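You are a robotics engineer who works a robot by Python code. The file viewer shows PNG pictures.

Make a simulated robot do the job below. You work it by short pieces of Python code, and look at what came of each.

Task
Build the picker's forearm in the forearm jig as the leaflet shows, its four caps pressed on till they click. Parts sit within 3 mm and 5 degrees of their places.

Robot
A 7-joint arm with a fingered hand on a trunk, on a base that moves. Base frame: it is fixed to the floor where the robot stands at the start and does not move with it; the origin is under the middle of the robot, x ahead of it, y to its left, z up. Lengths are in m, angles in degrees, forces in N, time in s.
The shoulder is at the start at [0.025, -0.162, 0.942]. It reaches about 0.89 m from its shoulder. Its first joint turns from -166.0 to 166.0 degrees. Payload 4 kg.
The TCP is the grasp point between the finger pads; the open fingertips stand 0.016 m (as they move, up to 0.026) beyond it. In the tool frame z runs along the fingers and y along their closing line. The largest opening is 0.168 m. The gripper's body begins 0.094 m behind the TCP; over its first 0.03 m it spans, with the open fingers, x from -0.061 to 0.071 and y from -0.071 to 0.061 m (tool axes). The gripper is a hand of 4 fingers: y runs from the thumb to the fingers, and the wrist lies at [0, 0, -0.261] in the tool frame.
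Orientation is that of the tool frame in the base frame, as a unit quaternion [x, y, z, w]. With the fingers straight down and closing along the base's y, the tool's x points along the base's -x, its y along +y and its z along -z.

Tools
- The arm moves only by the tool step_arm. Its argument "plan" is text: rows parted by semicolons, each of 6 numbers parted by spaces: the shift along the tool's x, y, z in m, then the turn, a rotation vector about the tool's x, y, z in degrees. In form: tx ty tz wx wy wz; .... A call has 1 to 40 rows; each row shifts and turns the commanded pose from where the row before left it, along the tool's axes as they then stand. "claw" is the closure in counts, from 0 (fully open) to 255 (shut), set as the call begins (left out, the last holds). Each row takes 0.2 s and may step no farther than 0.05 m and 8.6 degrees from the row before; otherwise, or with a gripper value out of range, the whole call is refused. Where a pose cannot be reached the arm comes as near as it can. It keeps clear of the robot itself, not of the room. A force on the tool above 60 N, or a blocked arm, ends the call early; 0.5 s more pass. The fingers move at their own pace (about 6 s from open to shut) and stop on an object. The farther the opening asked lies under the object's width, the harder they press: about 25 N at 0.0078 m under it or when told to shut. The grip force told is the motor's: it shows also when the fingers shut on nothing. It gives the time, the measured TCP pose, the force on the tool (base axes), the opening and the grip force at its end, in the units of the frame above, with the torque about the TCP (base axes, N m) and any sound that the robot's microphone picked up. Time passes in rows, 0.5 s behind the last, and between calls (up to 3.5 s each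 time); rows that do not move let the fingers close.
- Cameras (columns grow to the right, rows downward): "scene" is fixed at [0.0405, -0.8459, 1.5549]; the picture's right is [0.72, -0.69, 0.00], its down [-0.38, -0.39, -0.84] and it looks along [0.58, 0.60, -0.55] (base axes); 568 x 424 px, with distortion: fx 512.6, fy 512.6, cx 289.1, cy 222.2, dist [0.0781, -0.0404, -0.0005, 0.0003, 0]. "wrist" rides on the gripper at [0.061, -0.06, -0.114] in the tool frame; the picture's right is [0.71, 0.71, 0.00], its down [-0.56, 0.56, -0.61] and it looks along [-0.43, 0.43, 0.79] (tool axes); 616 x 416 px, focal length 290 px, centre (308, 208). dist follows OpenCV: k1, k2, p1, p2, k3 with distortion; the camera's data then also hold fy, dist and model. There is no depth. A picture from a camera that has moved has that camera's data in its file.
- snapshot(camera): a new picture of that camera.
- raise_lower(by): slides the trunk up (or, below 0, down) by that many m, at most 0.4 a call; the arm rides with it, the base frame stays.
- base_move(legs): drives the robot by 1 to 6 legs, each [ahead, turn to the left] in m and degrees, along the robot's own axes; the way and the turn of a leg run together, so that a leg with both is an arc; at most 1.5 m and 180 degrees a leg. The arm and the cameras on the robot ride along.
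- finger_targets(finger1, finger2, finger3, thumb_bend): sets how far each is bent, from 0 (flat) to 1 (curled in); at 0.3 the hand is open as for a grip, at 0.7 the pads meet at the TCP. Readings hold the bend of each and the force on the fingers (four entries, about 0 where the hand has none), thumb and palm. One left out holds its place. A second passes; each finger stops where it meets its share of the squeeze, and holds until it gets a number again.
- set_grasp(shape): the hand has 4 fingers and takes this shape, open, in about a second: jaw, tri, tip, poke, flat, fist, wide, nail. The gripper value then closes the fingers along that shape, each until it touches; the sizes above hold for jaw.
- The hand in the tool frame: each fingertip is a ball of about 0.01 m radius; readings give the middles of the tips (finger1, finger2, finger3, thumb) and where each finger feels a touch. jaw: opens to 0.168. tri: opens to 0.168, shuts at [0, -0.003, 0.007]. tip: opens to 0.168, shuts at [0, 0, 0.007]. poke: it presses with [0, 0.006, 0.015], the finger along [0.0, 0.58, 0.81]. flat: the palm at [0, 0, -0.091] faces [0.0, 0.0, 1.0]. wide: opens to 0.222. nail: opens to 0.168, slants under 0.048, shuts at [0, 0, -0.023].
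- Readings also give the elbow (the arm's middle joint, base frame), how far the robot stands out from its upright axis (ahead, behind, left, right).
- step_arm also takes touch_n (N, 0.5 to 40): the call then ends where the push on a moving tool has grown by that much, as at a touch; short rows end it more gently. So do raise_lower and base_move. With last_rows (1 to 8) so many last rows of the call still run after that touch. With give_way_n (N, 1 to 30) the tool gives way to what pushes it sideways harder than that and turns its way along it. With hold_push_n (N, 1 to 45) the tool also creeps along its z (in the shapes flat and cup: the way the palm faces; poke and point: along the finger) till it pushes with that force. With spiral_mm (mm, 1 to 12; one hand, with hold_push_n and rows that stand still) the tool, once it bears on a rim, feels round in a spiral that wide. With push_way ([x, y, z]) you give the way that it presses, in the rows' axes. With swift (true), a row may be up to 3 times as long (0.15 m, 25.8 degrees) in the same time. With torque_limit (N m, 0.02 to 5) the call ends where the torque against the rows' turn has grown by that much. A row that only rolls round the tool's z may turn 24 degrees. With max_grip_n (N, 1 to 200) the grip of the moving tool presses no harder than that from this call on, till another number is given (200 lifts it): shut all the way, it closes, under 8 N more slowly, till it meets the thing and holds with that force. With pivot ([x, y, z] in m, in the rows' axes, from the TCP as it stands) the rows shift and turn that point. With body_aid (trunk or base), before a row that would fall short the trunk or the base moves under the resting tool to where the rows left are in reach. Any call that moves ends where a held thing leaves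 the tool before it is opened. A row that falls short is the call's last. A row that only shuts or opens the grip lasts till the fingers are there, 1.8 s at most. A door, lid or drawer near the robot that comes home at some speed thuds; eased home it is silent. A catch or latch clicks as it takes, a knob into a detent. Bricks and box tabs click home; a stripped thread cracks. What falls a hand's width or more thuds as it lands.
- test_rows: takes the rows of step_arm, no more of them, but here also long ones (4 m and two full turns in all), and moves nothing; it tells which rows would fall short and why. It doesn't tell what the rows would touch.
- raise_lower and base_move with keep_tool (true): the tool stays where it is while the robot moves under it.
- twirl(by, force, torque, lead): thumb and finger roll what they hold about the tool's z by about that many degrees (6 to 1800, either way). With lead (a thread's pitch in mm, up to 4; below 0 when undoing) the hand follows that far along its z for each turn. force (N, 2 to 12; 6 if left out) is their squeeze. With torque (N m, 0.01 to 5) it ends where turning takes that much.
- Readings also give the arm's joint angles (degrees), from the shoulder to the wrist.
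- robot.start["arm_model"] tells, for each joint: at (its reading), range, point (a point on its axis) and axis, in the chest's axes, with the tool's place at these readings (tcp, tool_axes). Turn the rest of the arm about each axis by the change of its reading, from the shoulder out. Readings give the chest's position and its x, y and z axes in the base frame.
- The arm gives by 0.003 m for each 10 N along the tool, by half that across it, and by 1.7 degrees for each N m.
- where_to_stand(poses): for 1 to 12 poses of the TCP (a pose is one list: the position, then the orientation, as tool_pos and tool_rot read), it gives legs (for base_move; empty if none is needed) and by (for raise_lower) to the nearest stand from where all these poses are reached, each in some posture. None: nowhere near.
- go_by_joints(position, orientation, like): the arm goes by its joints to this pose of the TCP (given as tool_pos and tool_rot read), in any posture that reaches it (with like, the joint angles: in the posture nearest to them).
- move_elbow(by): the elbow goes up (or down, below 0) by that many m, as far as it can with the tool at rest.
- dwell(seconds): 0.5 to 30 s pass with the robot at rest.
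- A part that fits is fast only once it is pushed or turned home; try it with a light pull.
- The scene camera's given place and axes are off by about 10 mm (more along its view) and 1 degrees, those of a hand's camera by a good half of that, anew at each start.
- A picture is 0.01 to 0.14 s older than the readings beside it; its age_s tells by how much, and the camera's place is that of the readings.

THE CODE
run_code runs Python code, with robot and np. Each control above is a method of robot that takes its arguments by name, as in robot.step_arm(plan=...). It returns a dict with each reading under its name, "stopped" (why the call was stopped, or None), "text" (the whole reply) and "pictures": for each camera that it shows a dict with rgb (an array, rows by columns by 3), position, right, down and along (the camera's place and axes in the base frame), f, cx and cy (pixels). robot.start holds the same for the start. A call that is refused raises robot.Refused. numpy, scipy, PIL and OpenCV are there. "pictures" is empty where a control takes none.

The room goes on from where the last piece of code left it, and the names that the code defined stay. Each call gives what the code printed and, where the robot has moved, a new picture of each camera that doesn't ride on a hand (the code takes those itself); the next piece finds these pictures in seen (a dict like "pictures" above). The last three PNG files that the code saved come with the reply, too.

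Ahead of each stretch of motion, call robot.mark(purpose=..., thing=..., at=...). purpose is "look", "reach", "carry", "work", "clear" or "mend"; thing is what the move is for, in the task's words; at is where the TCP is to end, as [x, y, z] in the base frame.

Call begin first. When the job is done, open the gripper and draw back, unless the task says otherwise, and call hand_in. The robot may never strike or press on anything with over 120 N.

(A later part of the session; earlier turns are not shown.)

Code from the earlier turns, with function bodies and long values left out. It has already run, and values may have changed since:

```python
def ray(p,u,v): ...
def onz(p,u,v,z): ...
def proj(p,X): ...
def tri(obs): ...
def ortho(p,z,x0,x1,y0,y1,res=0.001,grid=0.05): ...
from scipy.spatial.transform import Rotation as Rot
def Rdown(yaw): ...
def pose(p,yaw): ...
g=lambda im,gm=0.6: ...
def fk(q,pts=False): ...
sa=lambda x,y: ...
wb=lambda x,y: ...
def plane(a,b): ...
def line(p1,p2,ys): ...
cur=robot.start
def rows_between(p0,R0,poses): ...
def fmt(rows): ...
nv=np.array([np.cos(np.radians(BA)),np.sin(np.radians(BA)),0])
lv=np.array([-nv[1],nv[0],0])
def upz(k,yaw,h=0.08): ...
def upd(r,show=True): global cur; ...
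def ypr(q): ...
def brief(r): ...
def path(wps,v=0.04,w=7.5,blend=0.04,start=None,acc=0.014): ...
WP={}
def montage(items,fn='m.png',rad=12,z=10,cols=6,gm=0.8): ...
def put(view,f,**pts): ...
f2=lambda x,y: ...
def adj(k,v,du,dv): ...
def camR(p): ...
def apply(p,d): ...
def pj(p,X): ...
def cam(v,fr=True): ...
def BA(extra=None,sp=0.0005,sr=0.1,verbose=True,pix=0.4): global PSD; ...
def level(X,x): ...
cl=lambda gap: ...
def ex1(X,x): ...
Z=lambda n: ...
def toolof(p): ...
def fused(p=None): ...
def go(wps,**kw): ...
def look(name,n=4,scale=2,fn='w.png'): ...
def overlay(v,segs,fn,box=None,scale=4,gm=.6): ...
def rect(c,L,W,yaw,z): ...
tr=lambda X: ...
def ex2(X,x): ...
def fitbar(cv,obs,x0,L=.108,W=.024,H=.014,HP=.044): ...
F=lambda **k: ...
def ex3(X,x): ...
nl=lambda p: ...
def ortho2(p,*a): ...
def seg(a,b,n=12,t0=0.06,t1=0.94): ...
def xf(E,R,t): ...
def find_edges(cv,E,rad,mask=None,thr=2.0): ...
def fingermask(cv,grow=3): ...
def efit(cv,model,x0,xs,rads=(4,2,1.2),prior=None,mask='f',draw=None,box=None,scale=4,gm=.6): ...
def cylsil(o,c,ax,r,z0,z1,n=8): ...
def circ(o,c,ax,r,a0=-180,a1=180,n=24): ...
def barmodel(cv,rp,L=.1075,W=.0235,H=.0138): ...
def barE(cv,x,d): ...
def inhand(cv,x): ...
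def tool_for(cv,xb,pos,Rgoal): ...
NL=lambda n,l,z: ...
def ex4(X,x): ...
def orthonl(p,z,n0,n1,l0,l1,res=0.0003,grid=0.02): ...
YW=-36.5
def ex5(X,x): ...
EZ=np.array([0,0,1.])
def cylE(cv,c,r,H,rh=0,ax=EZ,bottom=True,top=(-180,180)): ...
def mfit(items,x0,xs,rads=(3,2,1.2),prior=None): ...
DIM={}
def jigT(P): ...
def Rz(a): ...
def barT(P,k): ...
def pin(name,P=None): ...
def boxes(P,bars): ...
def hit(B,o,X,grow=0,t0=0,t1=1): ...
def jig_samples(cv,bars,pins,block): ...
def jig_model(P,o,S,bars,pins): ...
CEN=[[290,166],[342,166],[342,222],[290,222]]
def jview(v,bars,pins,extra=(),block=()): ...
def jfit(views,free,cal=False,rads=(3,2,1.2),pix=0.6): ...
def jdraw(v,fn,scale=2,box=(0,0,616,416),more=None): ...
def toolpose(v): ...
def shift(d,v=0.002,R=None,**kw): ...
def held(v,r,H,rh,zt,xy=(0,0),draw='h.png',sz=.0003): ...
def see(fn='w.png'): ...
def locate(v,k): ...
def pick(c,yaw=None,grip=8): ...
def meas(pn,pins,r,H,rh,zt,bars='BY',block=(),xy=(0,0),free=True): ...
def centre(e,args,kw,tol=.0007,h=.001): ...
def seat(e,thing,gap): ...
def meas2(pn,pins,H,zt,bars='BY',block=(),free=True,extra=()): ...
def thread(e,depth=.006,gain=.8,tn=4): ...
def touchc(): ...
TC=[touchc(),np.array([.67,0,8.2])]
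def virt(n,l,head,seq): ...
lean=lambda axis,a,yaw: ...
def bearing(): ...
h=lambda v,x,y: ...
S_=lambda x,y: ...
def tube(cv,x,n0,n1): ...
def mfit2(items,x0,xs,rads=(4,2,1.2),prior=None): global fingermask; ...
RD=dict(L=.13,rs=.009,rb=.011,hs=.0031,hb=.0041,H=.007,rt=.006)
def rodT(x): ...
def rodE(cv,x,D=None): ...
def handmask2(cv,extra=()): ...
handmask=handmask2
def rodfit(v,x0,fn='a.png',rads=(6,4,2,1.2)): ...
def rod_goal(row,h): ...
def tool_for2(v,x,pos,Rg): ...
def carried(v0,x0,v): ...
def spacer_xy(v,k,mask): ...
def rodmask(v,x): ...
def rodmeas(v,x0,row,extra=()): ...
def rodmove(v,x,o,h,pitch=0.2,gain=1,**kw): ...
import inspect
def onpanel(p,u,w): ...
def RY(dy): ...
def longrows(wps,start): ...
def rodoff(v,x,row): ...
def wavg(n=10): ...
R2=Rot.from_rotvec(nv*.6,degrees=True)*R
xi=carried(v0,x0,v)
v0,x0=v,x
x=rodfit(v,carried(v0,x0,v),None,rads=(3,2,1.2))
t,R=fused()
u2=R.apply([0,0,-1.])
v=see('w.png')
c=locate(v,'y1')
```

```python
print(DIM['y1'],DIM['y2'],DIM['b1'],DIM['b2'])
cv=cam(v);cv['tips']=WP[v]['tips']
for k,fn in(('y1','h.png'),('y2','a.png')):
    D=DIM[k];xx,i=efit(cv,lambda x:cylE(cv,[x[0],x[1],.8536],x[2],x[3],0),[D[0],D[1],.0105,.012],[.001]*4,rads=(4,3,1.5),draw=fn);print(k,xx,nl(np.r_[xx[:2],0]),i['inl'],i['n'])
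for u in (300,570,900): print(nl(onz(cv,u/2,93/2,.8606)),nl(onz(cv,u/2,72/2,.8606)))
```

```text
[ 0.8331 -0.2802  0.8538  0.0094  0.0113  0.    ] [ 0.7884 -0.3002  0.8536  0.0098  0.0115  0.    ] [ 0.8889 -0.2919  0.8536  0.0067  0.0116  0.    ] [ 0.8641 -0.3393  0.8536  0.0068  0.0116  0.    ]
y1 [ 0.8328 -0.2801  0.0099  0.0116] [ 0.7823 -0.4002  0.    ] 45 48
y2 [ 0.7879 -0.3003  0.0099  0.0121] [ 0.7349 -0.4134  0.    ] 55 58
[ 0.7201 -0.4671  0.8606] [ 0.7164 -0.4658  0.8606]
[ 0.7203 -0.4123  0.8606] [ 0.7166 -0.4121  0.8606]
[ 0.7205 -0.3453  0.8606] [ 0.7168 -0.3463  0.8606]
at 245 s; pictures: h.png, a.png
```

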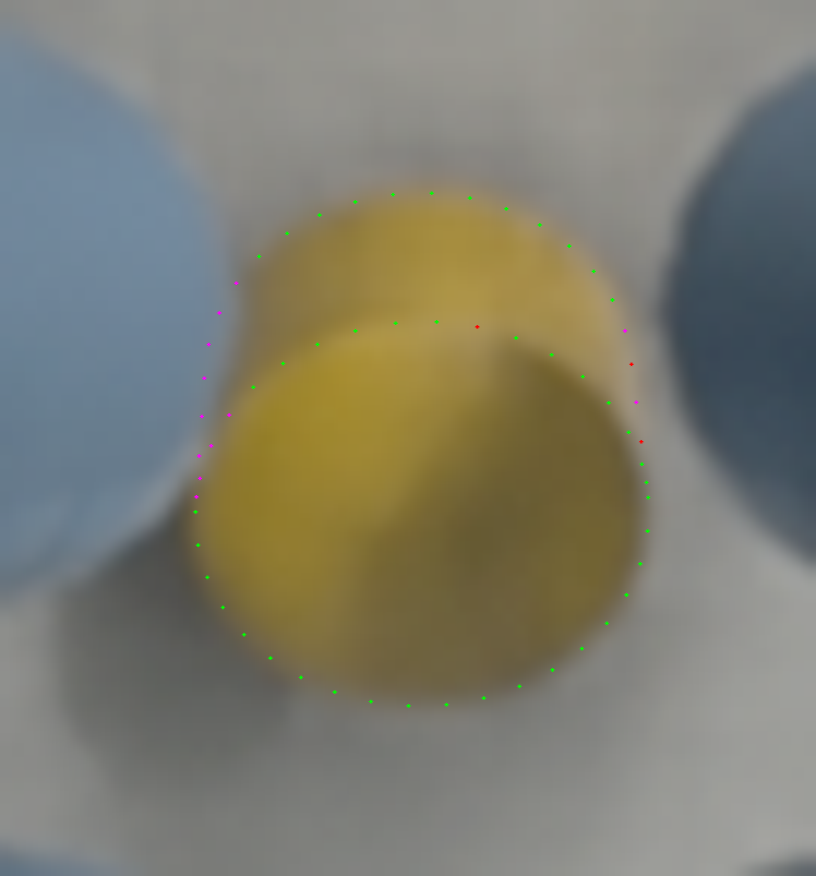

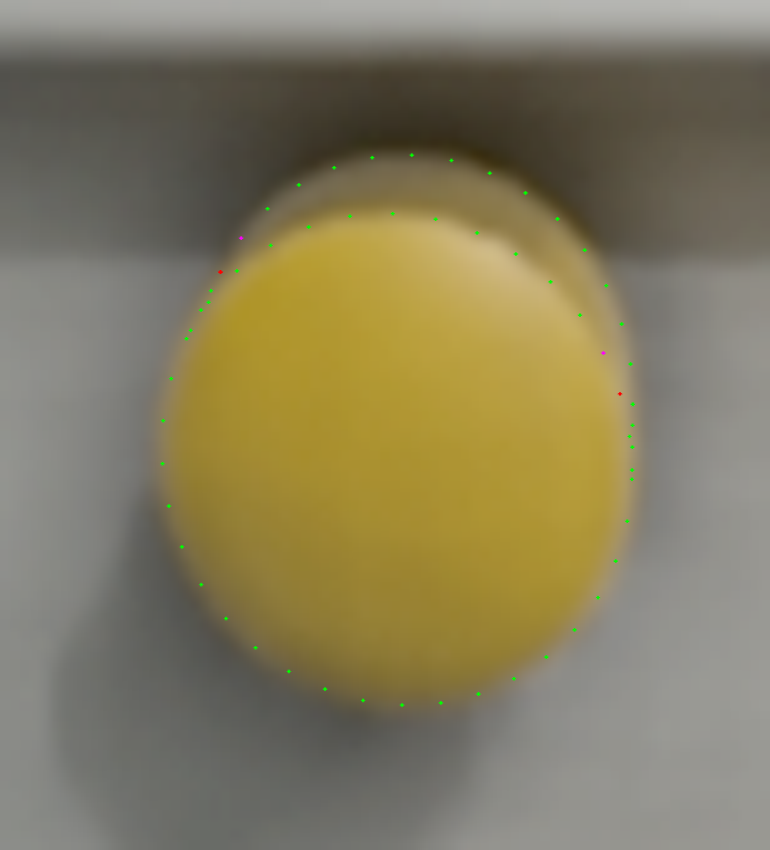

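```python
DIM['y1']=np.array([.8327,-.2801,.8536,.0099,.0118,0]);DIM['y2']=np.array([.7880,-.3003,.8536,.0099,.0119,0])
for k in('b1','b2'):DIM[k][3:5]=.0069,.0118
zg=pick(DIM['y1'][:2],grip=8);zt=zg-.8536-.012;print(zg,zt,cur['fingertips'])
v=see('w.png');b=held(v,.0099,.0118,0,zt);print(b)
```

```text
t 247.2 pos [0.8336, -0.2786, 0.8715] ypr [-36.7   0.1   0.1] F [-0.7, 0.4, 0.6] M [0.04, 0.02, -0.01] gap 0.0317 grip 0.1 stop stopped in row 9: the force on the tool changed by as much as was asked; the commanded pose now lies on the row's line, as far along as the tool got {"joints allow a turn about the tool's z of": [240.0, -110.0], 'stopped in row 9': "the force on the tool changed by as much as was asked; the commanded pose now lies on the row's line, as far along as the tool got"}
touch z 0.8716026350058105
t 248.6 pos [0.8336, -0.2785, 0.8714] ypr [-36.7   0.1   0.1] F [-0.6, 0.9, 0.5] M [0.03, -0.01, 0.02] gap 0.0172 grip 7.8 stop None {'mean force': [0.01, 0.29, 0.82], 'touch': [[0.0104, 0.0004, 0.0056], [-0.0002, 0.0108, 0.0074], [-0.0098, 0.0001, 0.0064], [0.0003, -0.0092, 0.0062]], "joints allow a turn about the tool's z of": [240.0, -110.0]}
[6.4, 7.7, 6.4, 0.0, 7.2, 0.0] [0.3 0.8 6.4]
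0.8715318414116674 0.0059318414116673705 [[0.0174, -0.0008, 0.0063], [0.0003, 0.0163, 0.0065], [-0.0163, 0.0, 0.0063], [0.0, -0.0169, 0.006]]
in hand [0.0534 0.5423 5.8953 0.    ] 22 22 0.25
[ 0.8338 -0.279   0.8538]
at 249 s; pictures: scene, w.png, h.png
```

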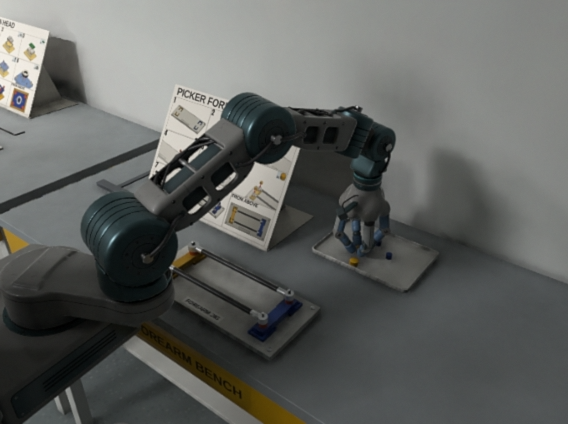

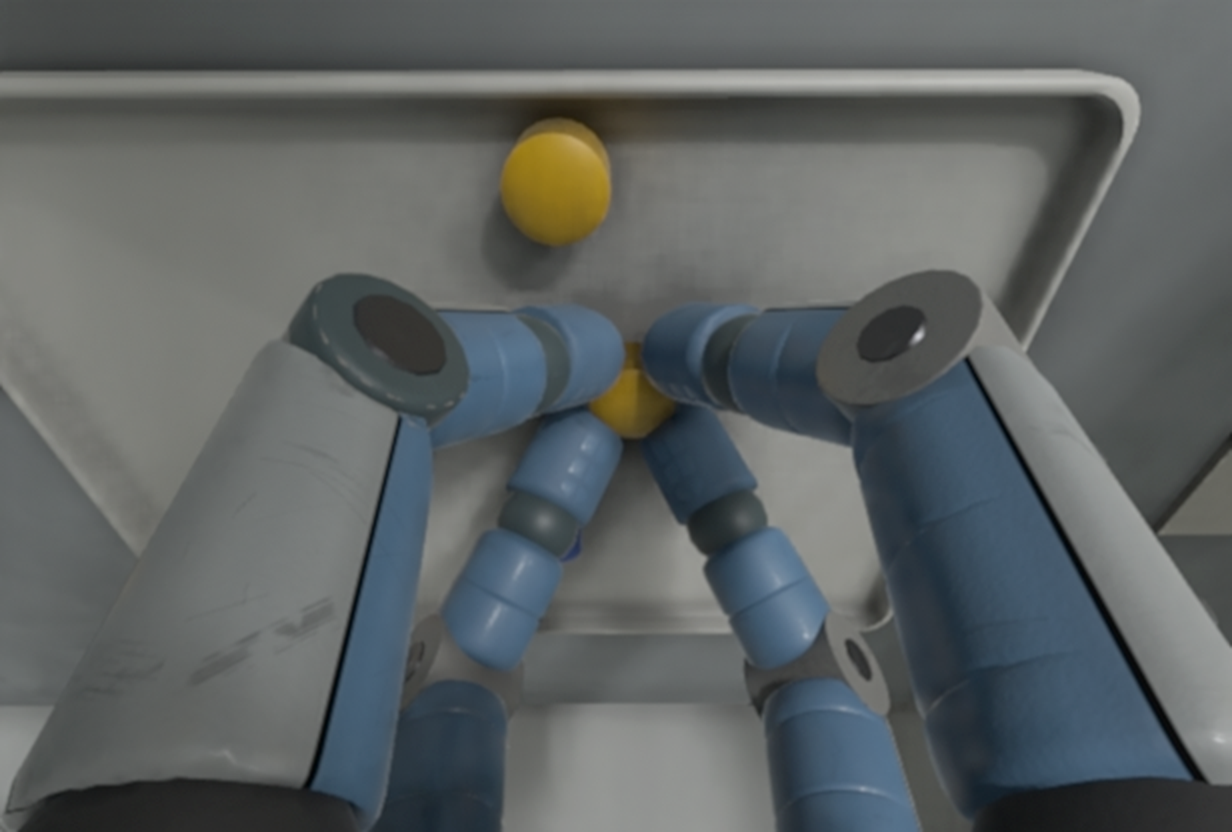

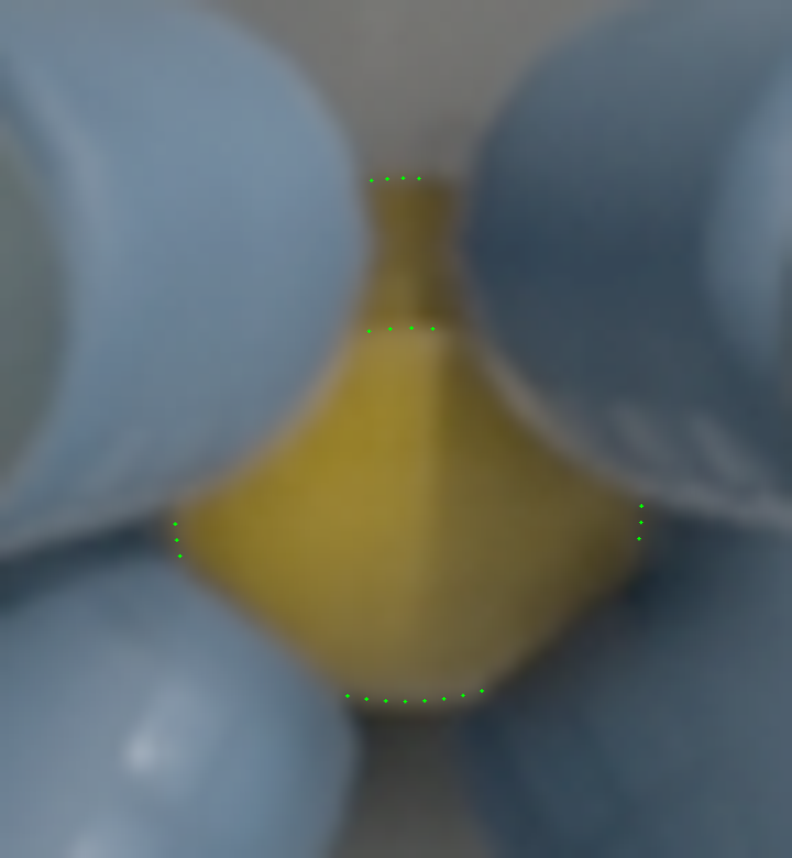

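```python
TC.clear();TC.append(touchc());HX=np.array([.05,.54])/1e3
def capcarry(pn,thing,h=.008):
    t,R=fused();R=Rdown(YW);p=pin(pn);tg=p+[0,0,h]-R.apply([*HX,zt+.0118])
    robot.mark(purpose='carry',thing=thing,at=[tg[0],tg[1],.918])
    W=[(t+[0,0,.035],R)]
    if pn[0]=='Y': W+=[(NL(.58,-.35,.96),R),(tg+[0,0,.02]-lv*.02+nv*.003,R)]
    else: W+=[(NL(.68,-.40,.955),R),(tg+[0,0,.02]+nv*.02,R)]
    go(W+[(tg,R)],v=.035,acc=.007)
capcarry('Yf','first yellow cap')
v=see('w.png');b=held(v,.0099,.0118,0,zt,HX);print(nl(pin('Yf')-b)*1e3,touchc(),cur['finger forces'])
```

```text
t 252.5 pos [0.5399, -0.0466, 0.9331] ypr [-36.6  -0.2   0.1] F [0.6, -0.6, 0.4] M [-0.02, 0.0, 0.01] gap 0.0172 grip 8.1 stop None {'touch': [[0.0099, 0.0005, 0.0056], [0.0005, 0.0103, 0.0056], [-0.0095, -0.0001, 0.0061], [-0.0001, -0.0089, 0.006]], "joints allow a turn about the tool's z of": [190.0, -150.0]}
in hand [0.1281 0.5132 5.9586 0.    ] 20 21 0.33
[ 2.111  -1.3358 -7.6557] [0.2   0.7   5.825] [6.4, 7.2, 6.4, 0.0, 7.0, 0.0]
at 253 s; pictures: scene, w.png, h.png
```

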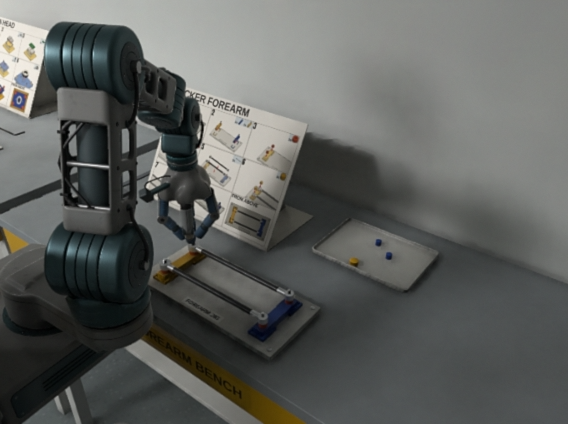

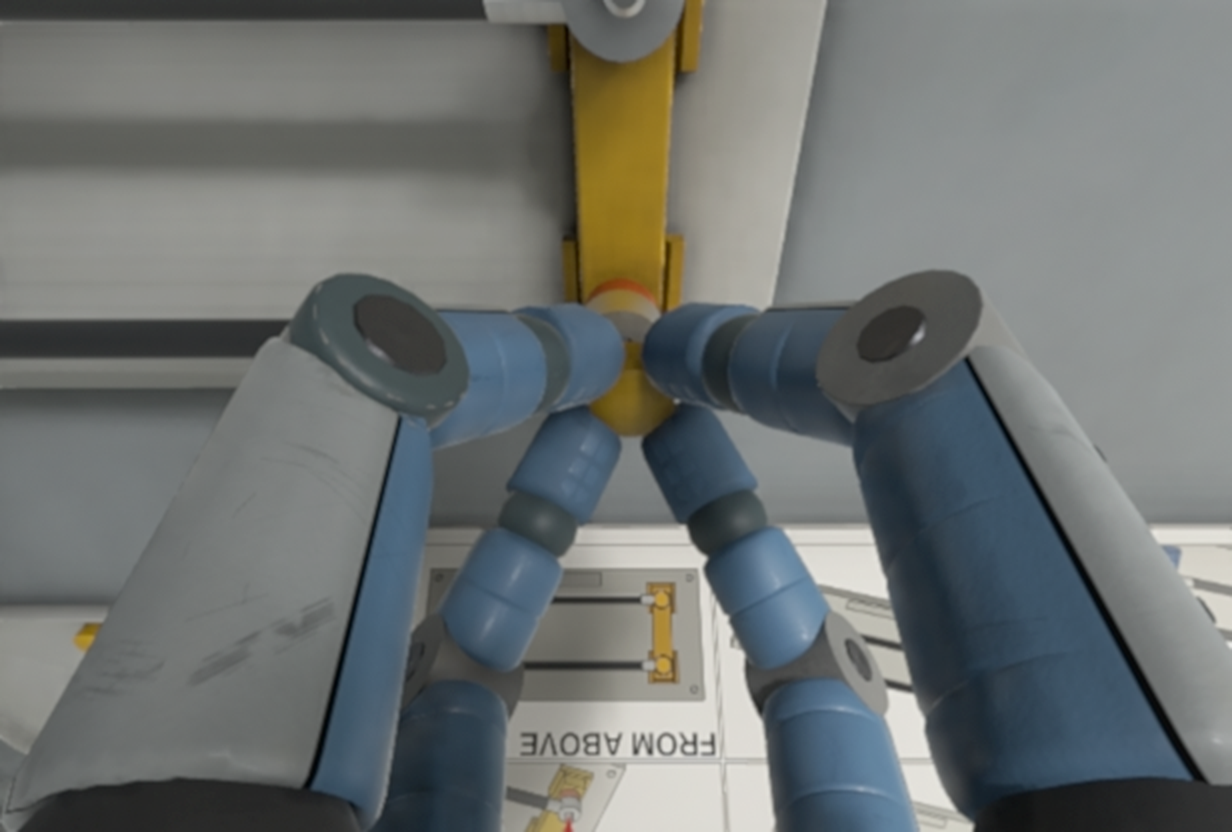

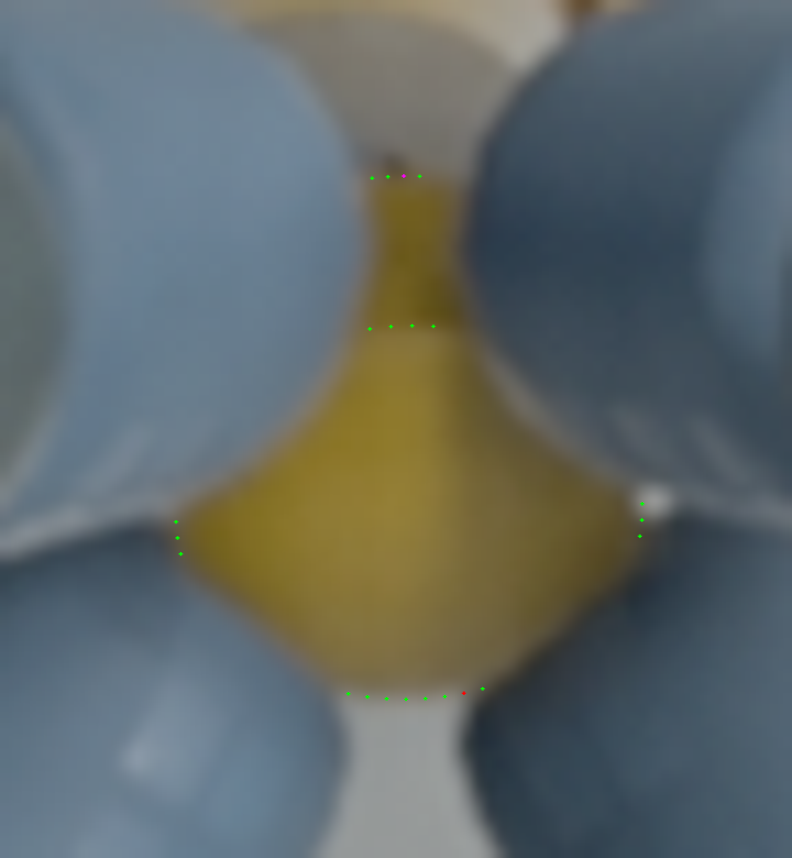

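```python
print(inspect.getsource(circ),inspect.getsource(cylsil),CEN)
ZB=.8777
def eyefit(v,pn,capn=False,draw='a.png',rads=(4,2.5,1.5,1.2),sz=.0006):
    cv=cam(v);o=cv['position'];k=pn[0];re=RD['rb'] if k=='Y' else RD['rs'];rs=.0109 if k=='Y' else .0079;rc=.0099 if k=='Y' else .0069;rp=.0039 if k=='Y' else .0029
    p0=pin(pn);d=pin(k+'n')-pin(k+'f');a0=np.arctan2(d[1],d[0]);ro=(pin('Bn')-pin('Yn'))*(1 if k=='Y' else -1);ro[2]=0;ro/=np.linalg.norm(ro)
    def m(x):
        c=np.r_[x[:2],ZB+x[2]]
        E=[circ(o,c,EZ,rs,120,240,14),circ(o,c+EZ*.010,EZ,re,115,245,16),circ(o,c+EZ*.022,EZ,re,115,245,16)]
        if pn[1]=='f':
            c2=c+.080*np.array([np.cos(x[3]),np.sin(x[3]),0])
            E+=[circ(o,c2+EZ*.022,EZ,re,-180,180,40)]
            if capn:E+=[circ(o,c2+EZ*.034,EZ,rc,-180,180,40)]
        r2=Rot.from_euler('z',x[4]).apply(ro)
        E+=[cylsil(o,c+EZ*.016,r2,RD['rt'],.04,.13,10)]
        return np.vstack(E)
    mk=handmask(cv,[[[290,170],[342,170],[342,222],[290,222]]])
    x,i=efit(cv,m,[p0[0],p0[1],0,a0,0],[.001]*3+[.01]*2,rads=rads,mask=mk,prior=lambda x:np.r_[np.repeat(x[2]/sz/10,16),(x[3]-a0)/.02,np.repeat(x[4]/.004/10,16)],draw=draw,box=(200,0,430,200),scale=5)
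    print('eye',nl(np.r_[x[:2],0]),'dz',x[2]*1e3,i['inl'],i['n'],i['rms'],i['sd'][:3]*1e3)
    return np.r_[x[:2],ZB+x[2]+.030]
p=eyefit(v,'Yf');print(nl(p-b)*1e3)
```

```text
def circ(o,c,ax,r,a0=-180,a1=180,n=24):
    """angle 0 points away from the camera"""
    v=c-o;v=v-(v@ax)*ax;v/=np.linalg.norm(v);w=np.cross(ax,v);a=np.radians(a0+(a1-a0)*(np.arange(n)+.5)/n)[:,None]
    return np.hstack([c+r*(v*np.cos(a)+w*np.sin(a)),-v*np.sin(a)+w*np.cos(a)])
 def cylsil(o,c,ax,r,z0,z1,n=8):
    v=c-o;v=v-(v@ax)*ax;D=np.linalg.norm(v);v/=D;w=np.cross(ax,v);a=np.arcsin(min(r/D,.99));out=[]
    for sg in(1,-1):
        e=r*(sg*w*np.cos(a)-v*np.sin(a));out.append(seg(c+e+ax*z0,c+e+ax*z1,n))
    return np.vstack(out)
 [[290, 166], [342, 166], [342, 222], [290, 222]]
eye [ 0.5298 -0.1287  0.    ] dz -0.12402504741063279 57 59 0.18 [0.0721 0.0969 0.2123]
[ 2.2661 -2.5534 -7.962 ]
at 253 s; pictures: a.png
```

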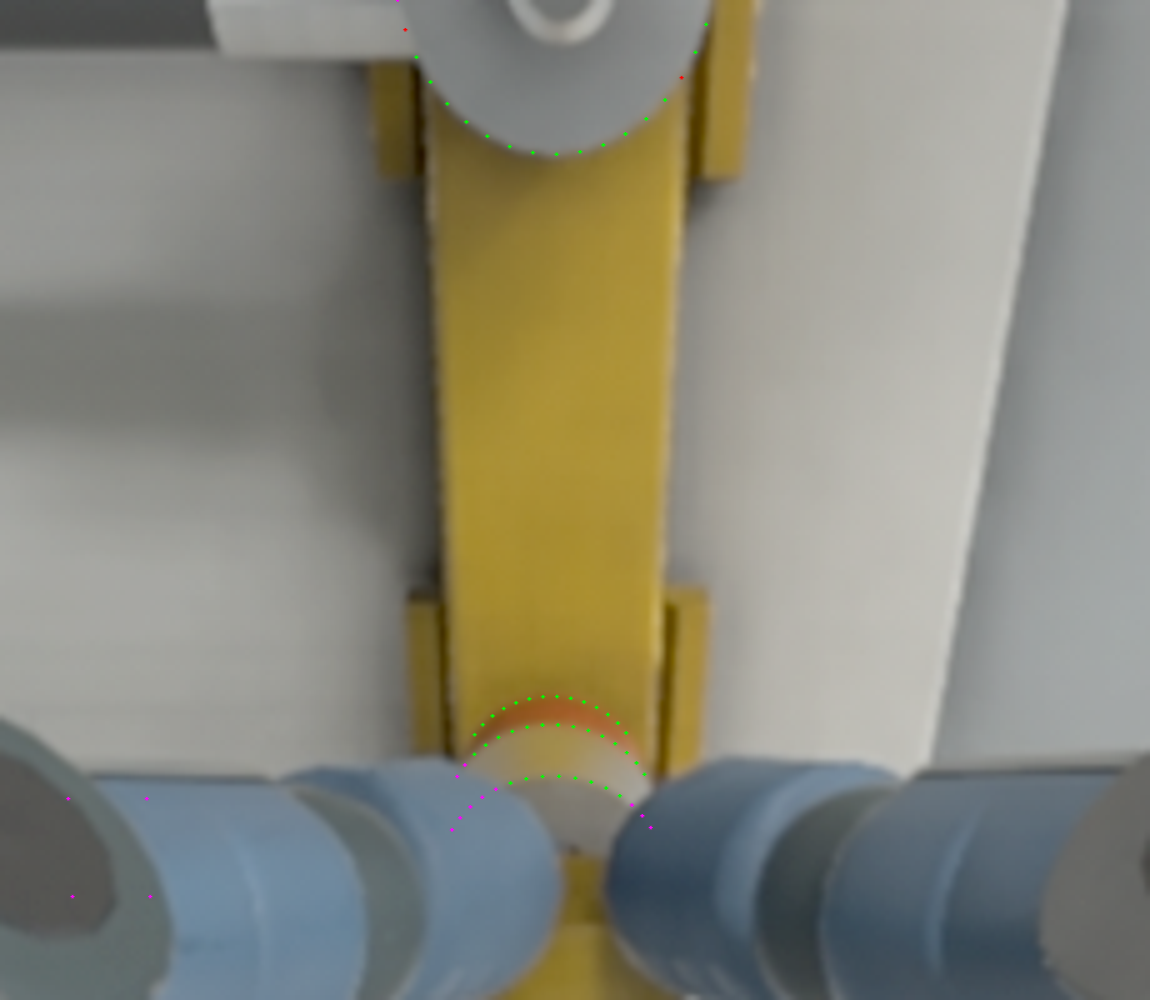

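```python
def capmeas(pn,capn=False):
    global v
    v=see(None);rc=.0099 if pn[0]=='Y' else .0069
    b=held(v,rc,.0118,0,zt,HX);p=eyefit(v,pn,capn);e=p-b;print('offset',nl(e)*1e3,'touch',touchc(),'tool',nl(toolpose(v)[0]));return e
e=p-b
shift([e[0]*.75,e[1]*.75,e[2]+.0025],v=.003)
e=capmeas('Yf')
```

```text
t 253.6 pos [0.5433, -0.0483, 0.9289] ypr [-36.6  -0.2   0.1] F [0.4, -0.3, 0.4] M [0.01, 0.01, 0.02] gap 0.0172 grip 8.3 stop None {'touch': [[0.0101, -0.0005, 0.0065], [-0.0004, 0.0099, 0.0056], [-0.011, 0.0008, 0.0058], [-0.0006, -0.0085, 0.0065]], "joints allow a turn about the tool's z of": [190.0, -150.0]}
in hand [0.1263 0.4651 5.9492 0.    ] 21 22 0.29
eye [ 0.53   -0.1278  0.    ] dz 0.3005005115260614 56 58 0.18 [0.0649 0.1015 0.2008]
offset [-0.2777  1.2488 -3.1115] touch [-0.45  0.7   6.1 ] tool [ 0.5299 -0.1295  0.9289]
at 254 s; pictures: scene, h.png, a.png
```

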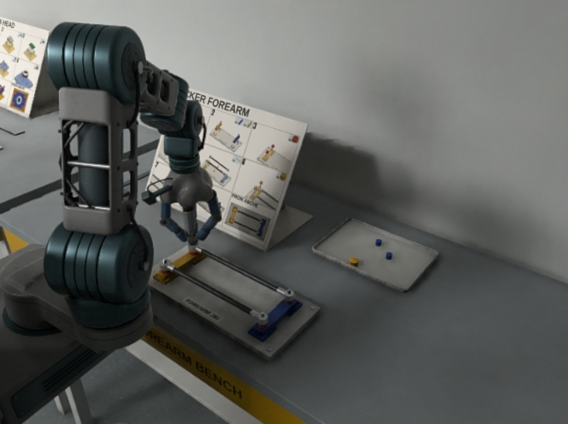

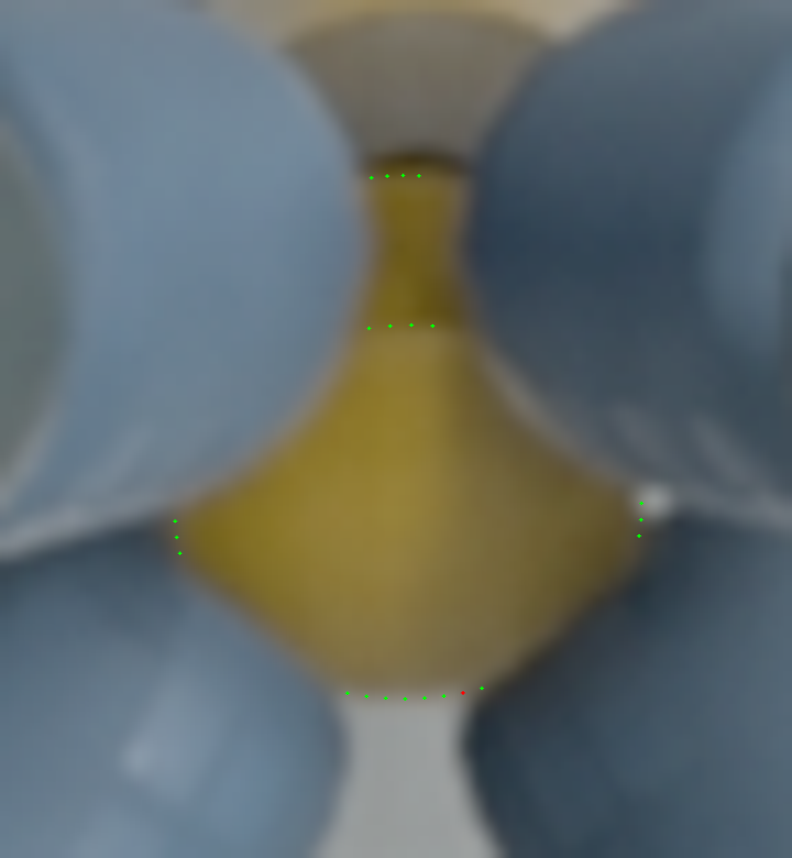

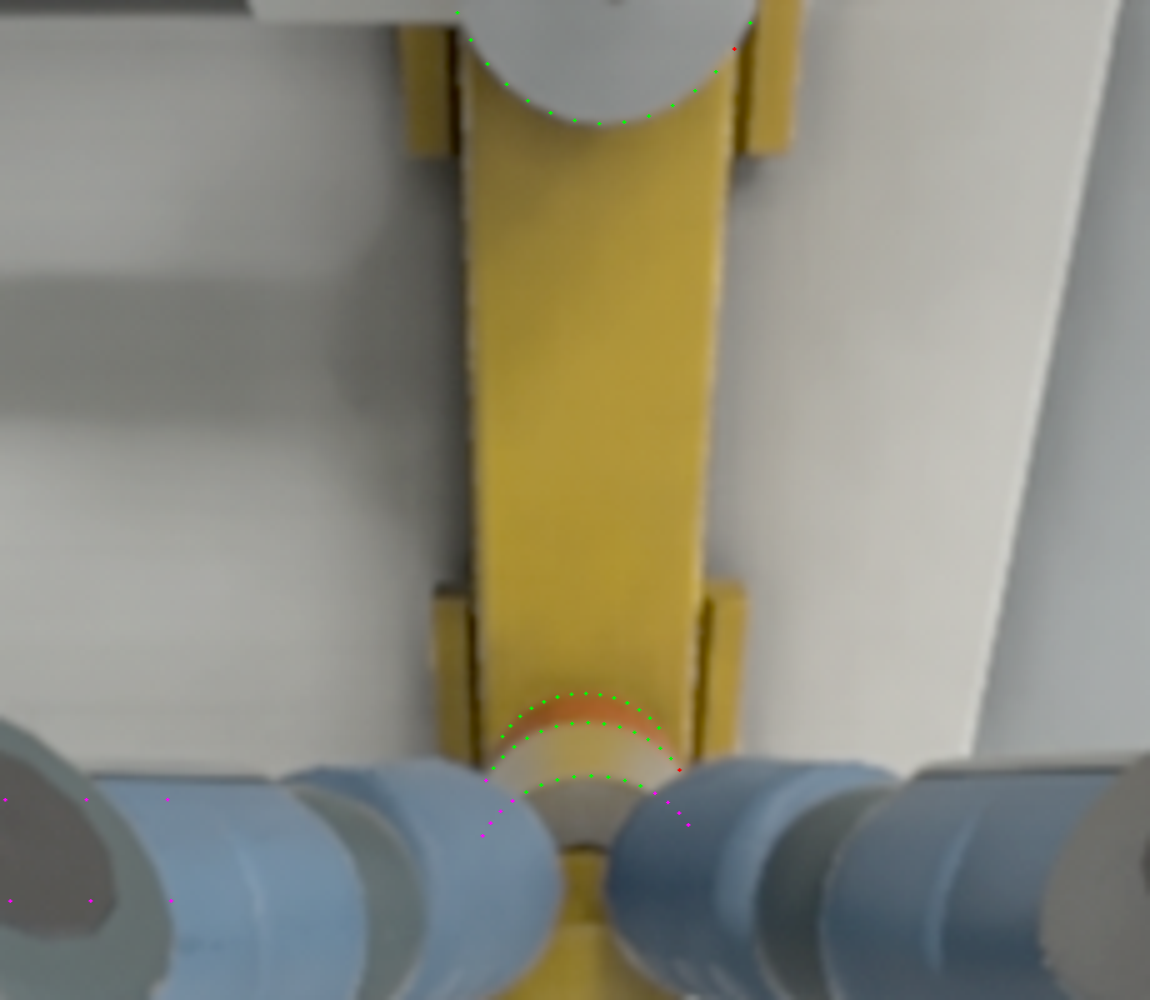

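```python
thread(e,depth=.007,gain=.65,tn=3)
print(cur['text'])
e=capmeas('Yf')
```

```text
t 255.7 pos [0.5441, -0.0496, 0.9244] ypr [-36.5  -0.1   0. ] F [-0.1, -0.3, 0.8] M [0.04, -0.01, 0.03] gap 0.0172 grip 7.8 stop stopped in row 8: the force on the tool changed by as much as was asked; the commanded pose now lies on the row's line, as far along as the tool got {'touch': [[0.0097, -0.0002, 0.0057], [-0.0004, 0.01, 0.0059], [-0.0104, -0.0004, 0.0056], [0.0, -0.01, 0.0058]], "joints allow a turn about the tool's z of": [190.0, -150.0], 'stopped in row 8': "the force on the tool changed by as much as was asked; the commanded pose now lies on the row's line, as far along as the tool got"}
t: 255.7
tool_pos: [0.5441, -0.0496, 0.9244]
tool_rot: [0.313, 0.95, 0.0, 0.001]
ft_force: [-0.1, -0.3, 0.8]
moment: [0.04, -0.01, 0.03]
finger_gap: 0.0172
grip_force: 7.8
shape: jaw
bend: [0.67, 0.67, 0.67, 0.66]
finger forces: [7.0, 8.3, 6.4, 0.1, 7.2, 0.0]
fingertips: [[0.0174, -0.0008, 0.0063], [0.0003, 0.0163, 0.0065], [-0.0163, 0.0, 0.0063], [0.0, -0.0169, 0.006]]
touch: [[0.0097, -0.0002, 0.0057], [-0.0004, 0.01, 0.0059], [-0.0104, -0.0004, 0.0056], [0.0, -0.01, 0.0058]]
joint angles: [89.8, -112.9, 12.8, 119.9, 0.1, 47.1, -18.8]
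elbow: [0.3479, -0.1846, 1.3526]
joints allow a turn about the tool's z of: [190.0, -150.0]
trunk travel left (down, up): [-0.589, 0.001]
robot x, y, heading: [0.1771, -0.0871, 11.6]
stands out: [0.422, 0.255, 0.267, 0.267]
chest position: [0.1803, -0.086, 1.1051]
chest axes: [[0.9799, 0.1996, 0.0001], [-0.1996, 0.9799, 0.0], [-0.0001, 0.0, 1.0]]
stopped in row 8: the force on the tool changed by as much as was asked; the commanded pose now lies on the row's line, as far along as the tool got
in hand [0.087  0.3921 5.9286 0.    ] 21 21 0.29
eye [ 0.5302 -0.1289  0.    ] dz 0.2962705430795498 52 53 0.2 [0.0605 0.1034 0.1996]
offset [-0.549   0.2566  1.1194] touch [-0.35  0.    5.75] tool [ 0.5304 -0.1295  0.9246]
at 256 s; pictures: scene, h.png, a.png
```

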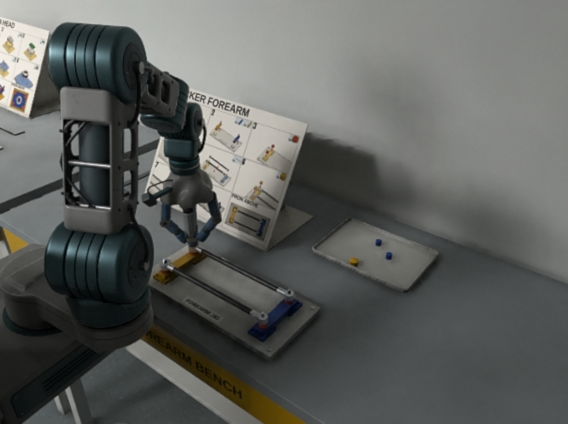

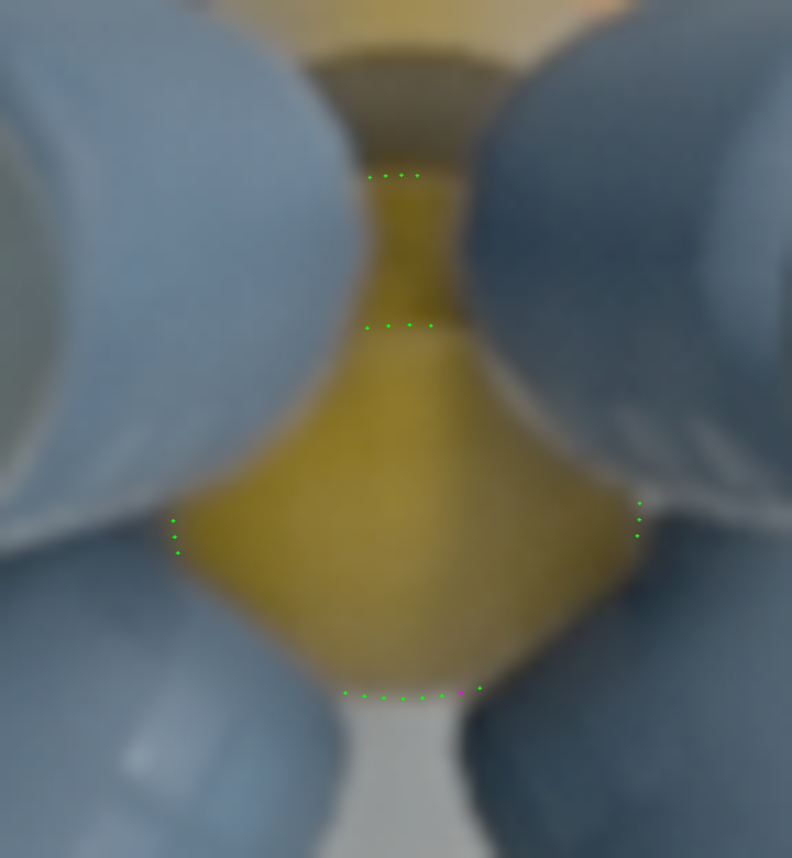

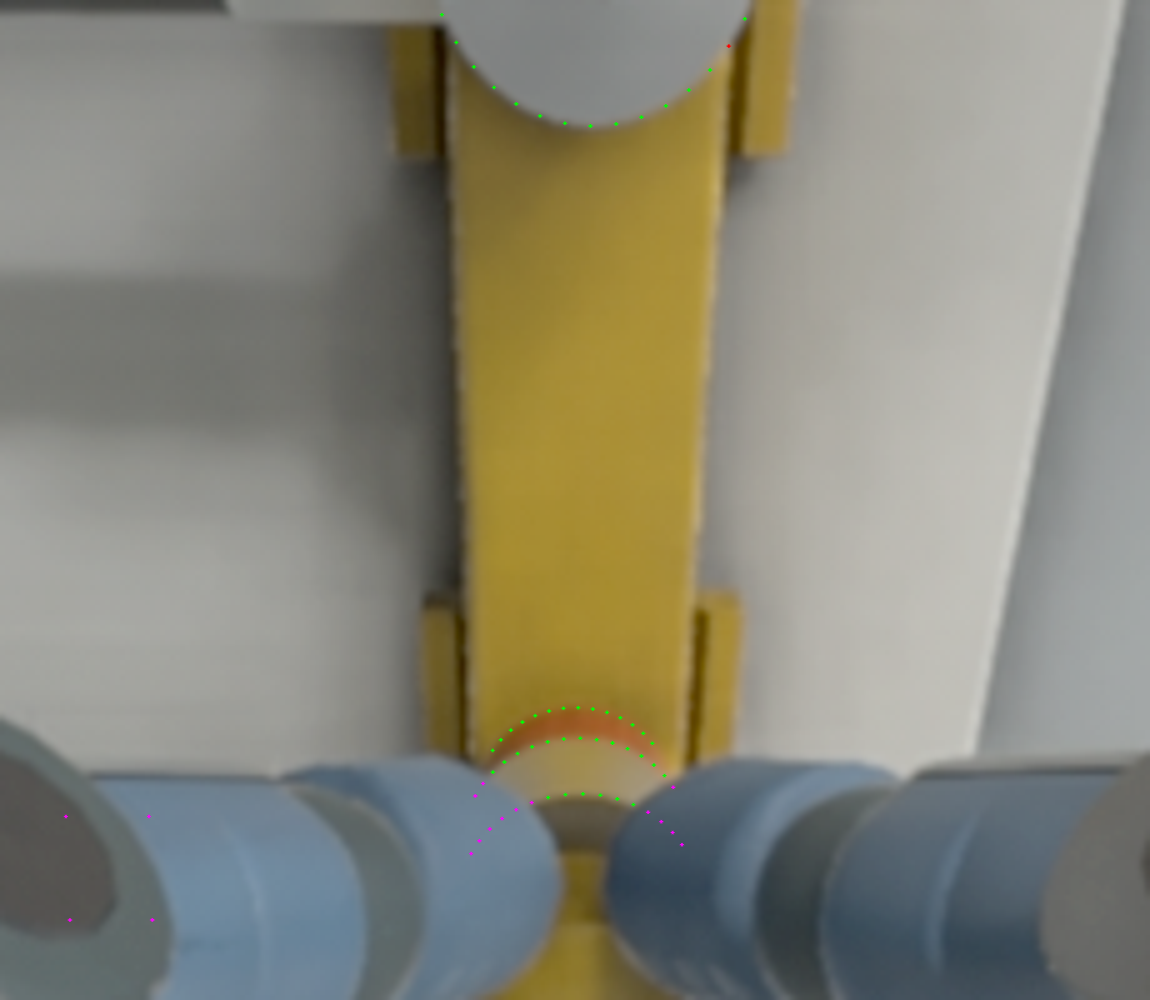

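```python
robot.mark(purpose='work',thing='first yellow cap',at=[.5435,-.0495,.917])
t,R=fused();tg=t+[e[0],e[1],0]
go([(tg+[0,0,-.0007],R),(tg+[0,0,-.009],R)],v=.001,blend=.0003,touch_n=8,test=False)
print(cur['fingertips'],cur['finger forces'])
e=capmeas('Yf')
```

```text
t 258.5 pos [0.5428, -0.0491, 0.9185] ypr [-36.6  -0.1   0.1] F [-0.2, 0.5, 2.7] M [-0.03, -0.02, 0.0] gap 0.0167 grip 7.2 stop stopped in row 10: the force on the tool changed by as much as was asked; the commanded pose now lies on the row's line, as far along as the tool got {'touch': [[0.0097, 0.0, 0.0064], [-0.0002, 0.0105, 0.0057], [-0.011, 0.0001, 0.0062], [0.0, -0.0103, 0.0061]], "joints allow a turn about the tool's z of": [190.0, -150.0], 'stopped in row 10': "the force on the tool changed by as much as was asked; the commanded pose now lies on the row's line, as far along as the tool got"}
[[0.0174, -0.0008, 0.0063], [0.0003, 0.0163, 0.0065], [-0.0163, 0.0, 0.0063], [0.0, -0.0169, 0.006]] [6.7, 8.2, 6.9, 0.1, 7.3, 0.0]
in hand [-0.0093  0.4902  5.9142  0.    ] 22 22 0.36
eye [ 0.5296 -0.1286  0.    ] dz -0.26381796385840833 44 44 0.23 [0.0637 0.1288 0.1959]
offset [-0.0438 -0.0493  6.7429] touch [-0.65  0.1   6.1 ] tool [ 0.5292 -0.1289  0.9184]
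at 259 s; pictures: scene, h.png, a.png
```

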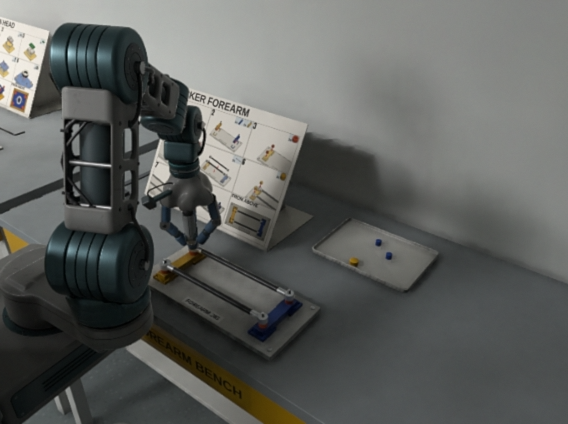

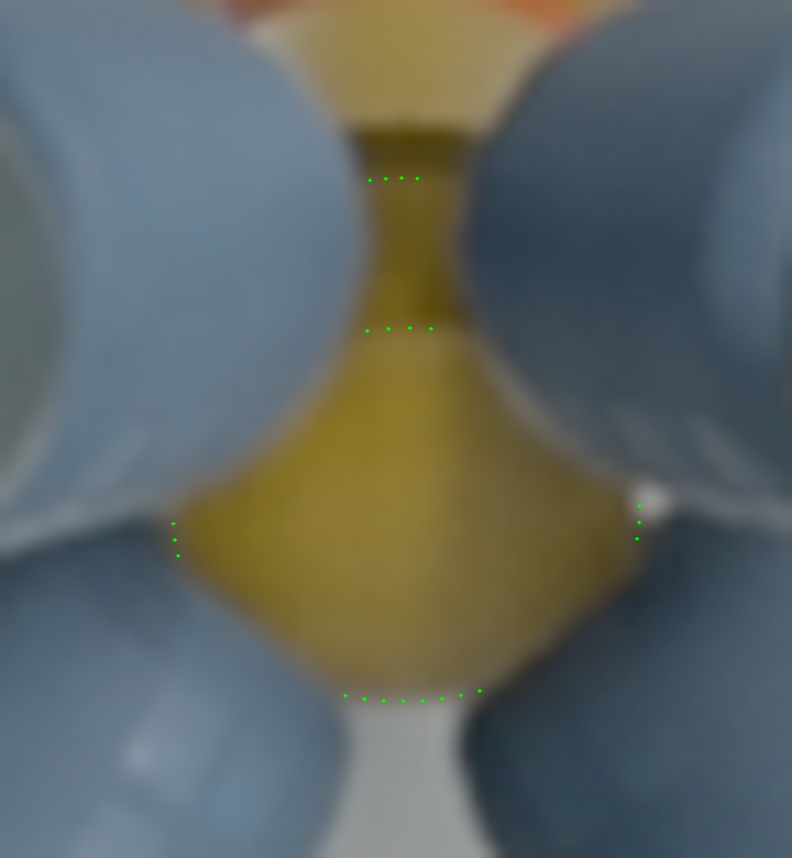

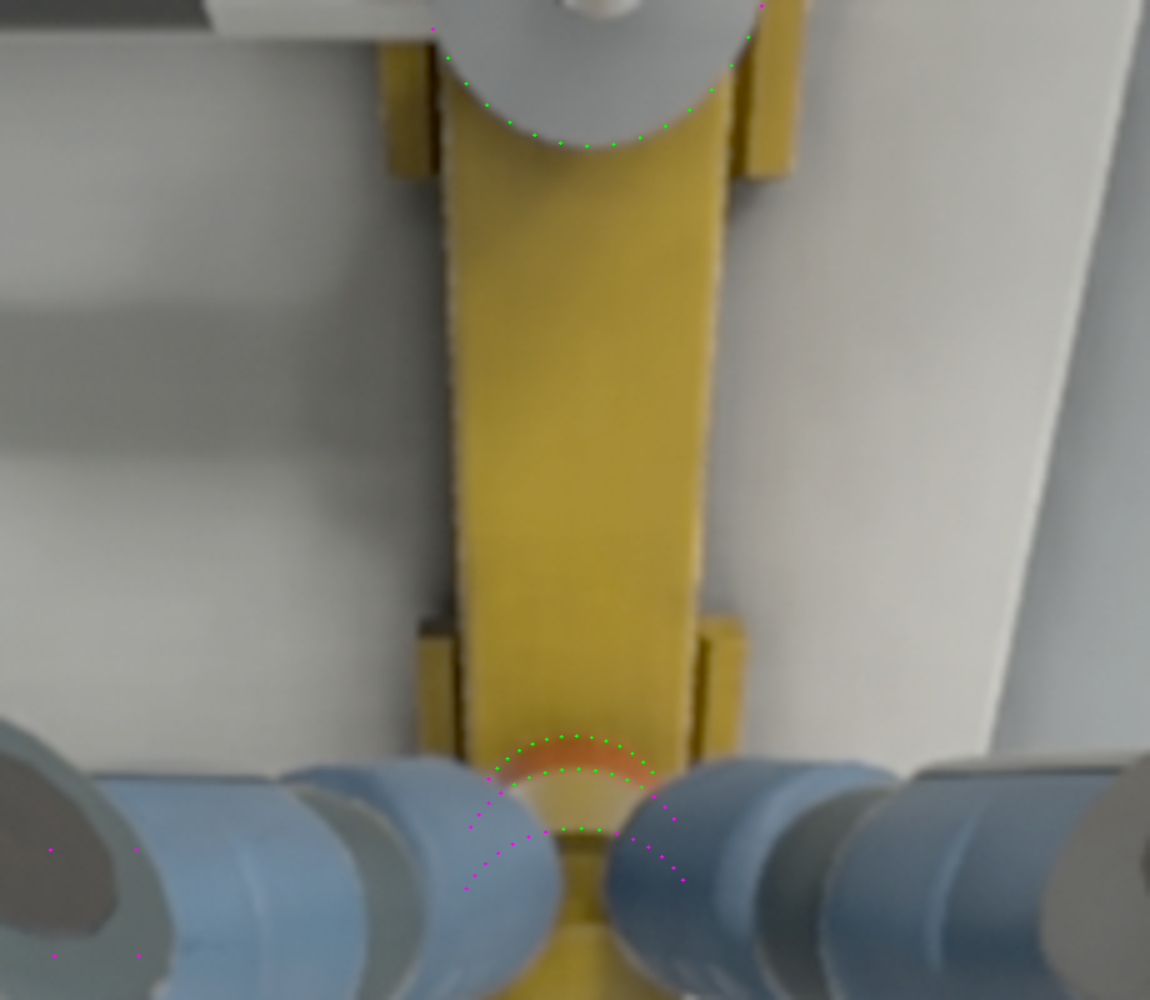

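```python
shift([0,0,-.008],v=.001,touch_n=22,claw=255,max_grip_n=16)
print(cur['text'])
e=capmeas('Yf')
```

```text
t 260.8 pos [0.543, -0.0481, 0.9142] ypr [-36.4  -0.3   0.3] F [-2.0, 1.8, 16.1] M [0.01, -0.02, 0.0] gap 0.0185 grip 16.0 stop None {'touch': [[0.0098, -0.0004, 0.0054], [-0.0001, 0.0093, 0.0061], [-0.0106, -0.0002, 0.0048], [0.0, -0.01, 0.0053]], "joints allow a turn about the tool's z of": [190.0, -150.0], 'heard': 'snap'}
t: 260.8
tool_pos: [0.543, -0.0481, 0.9142]
tool_rot: [0.312, 0.95, 0.002, 0.003]
ft_force: [-2.0, 1.8, 16.1]
moment: [0.01, -0.02, 0.0]
finger_gap: 0.0185
grip_force: 16.0
shape: jaw
bend: [0.67, 0.67, 0.67, 0.66]
finger forces: [17.0, 17.8, 15.8, 0.0, 16.5, 0.0]
fingertips: [[0.016, 0.0001, 0.0056], [0.0003, 0.0163, 0.0065], [-0.0165, -0.0002, 0.0048], [0.0003, -0.0157, 0.0042]]
touch: [[0.0098, -0.0004, 0.0054], [-0.0001, 0.0093, 0.0061], [-0.0106, -0.0002, 0.0048], [0.0, -0.01, 0.0053]]
joint angles: [89.5, -112.8, 13.7, 120.9, 0.0, 45.0, -18.7]
elbow: [0.3529, -0.1799, 1.3537]
joints allow a turn about the tool's z of: [190.0, -150.0]
trunk travel left (down, up): [-0.589, 0.001]
robot x, y, heading: [0.1771, -0.0871, 11.6]
stands out: [0.421, 0.255, 0.267, 0.267]
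chest position: [0.1799, -0.0851, 1.1057]
chest axes: [[0.9799, 0.1996, 0.0008], [-0.1996, 0.9799, -0.0002], [-0.0008, 0.0, 1.0]]
heard: snap
in hand [-0.5558  1.4798  5.8759  0.    ] 17 20 0.36
eye [ 0.5298 -0.1279  0.    ] dz -0.9967461045407425 46 46 0.21 [0.0623 0.1176 0.192 ]
offset [-1.4409 -0.6718  9.3529] touch [-0.4  -0.35  5.4 ] tool [ 0.5297 -0.1279  0.915 ]
at 261 s; pictures: scene, h.png, a.png
```

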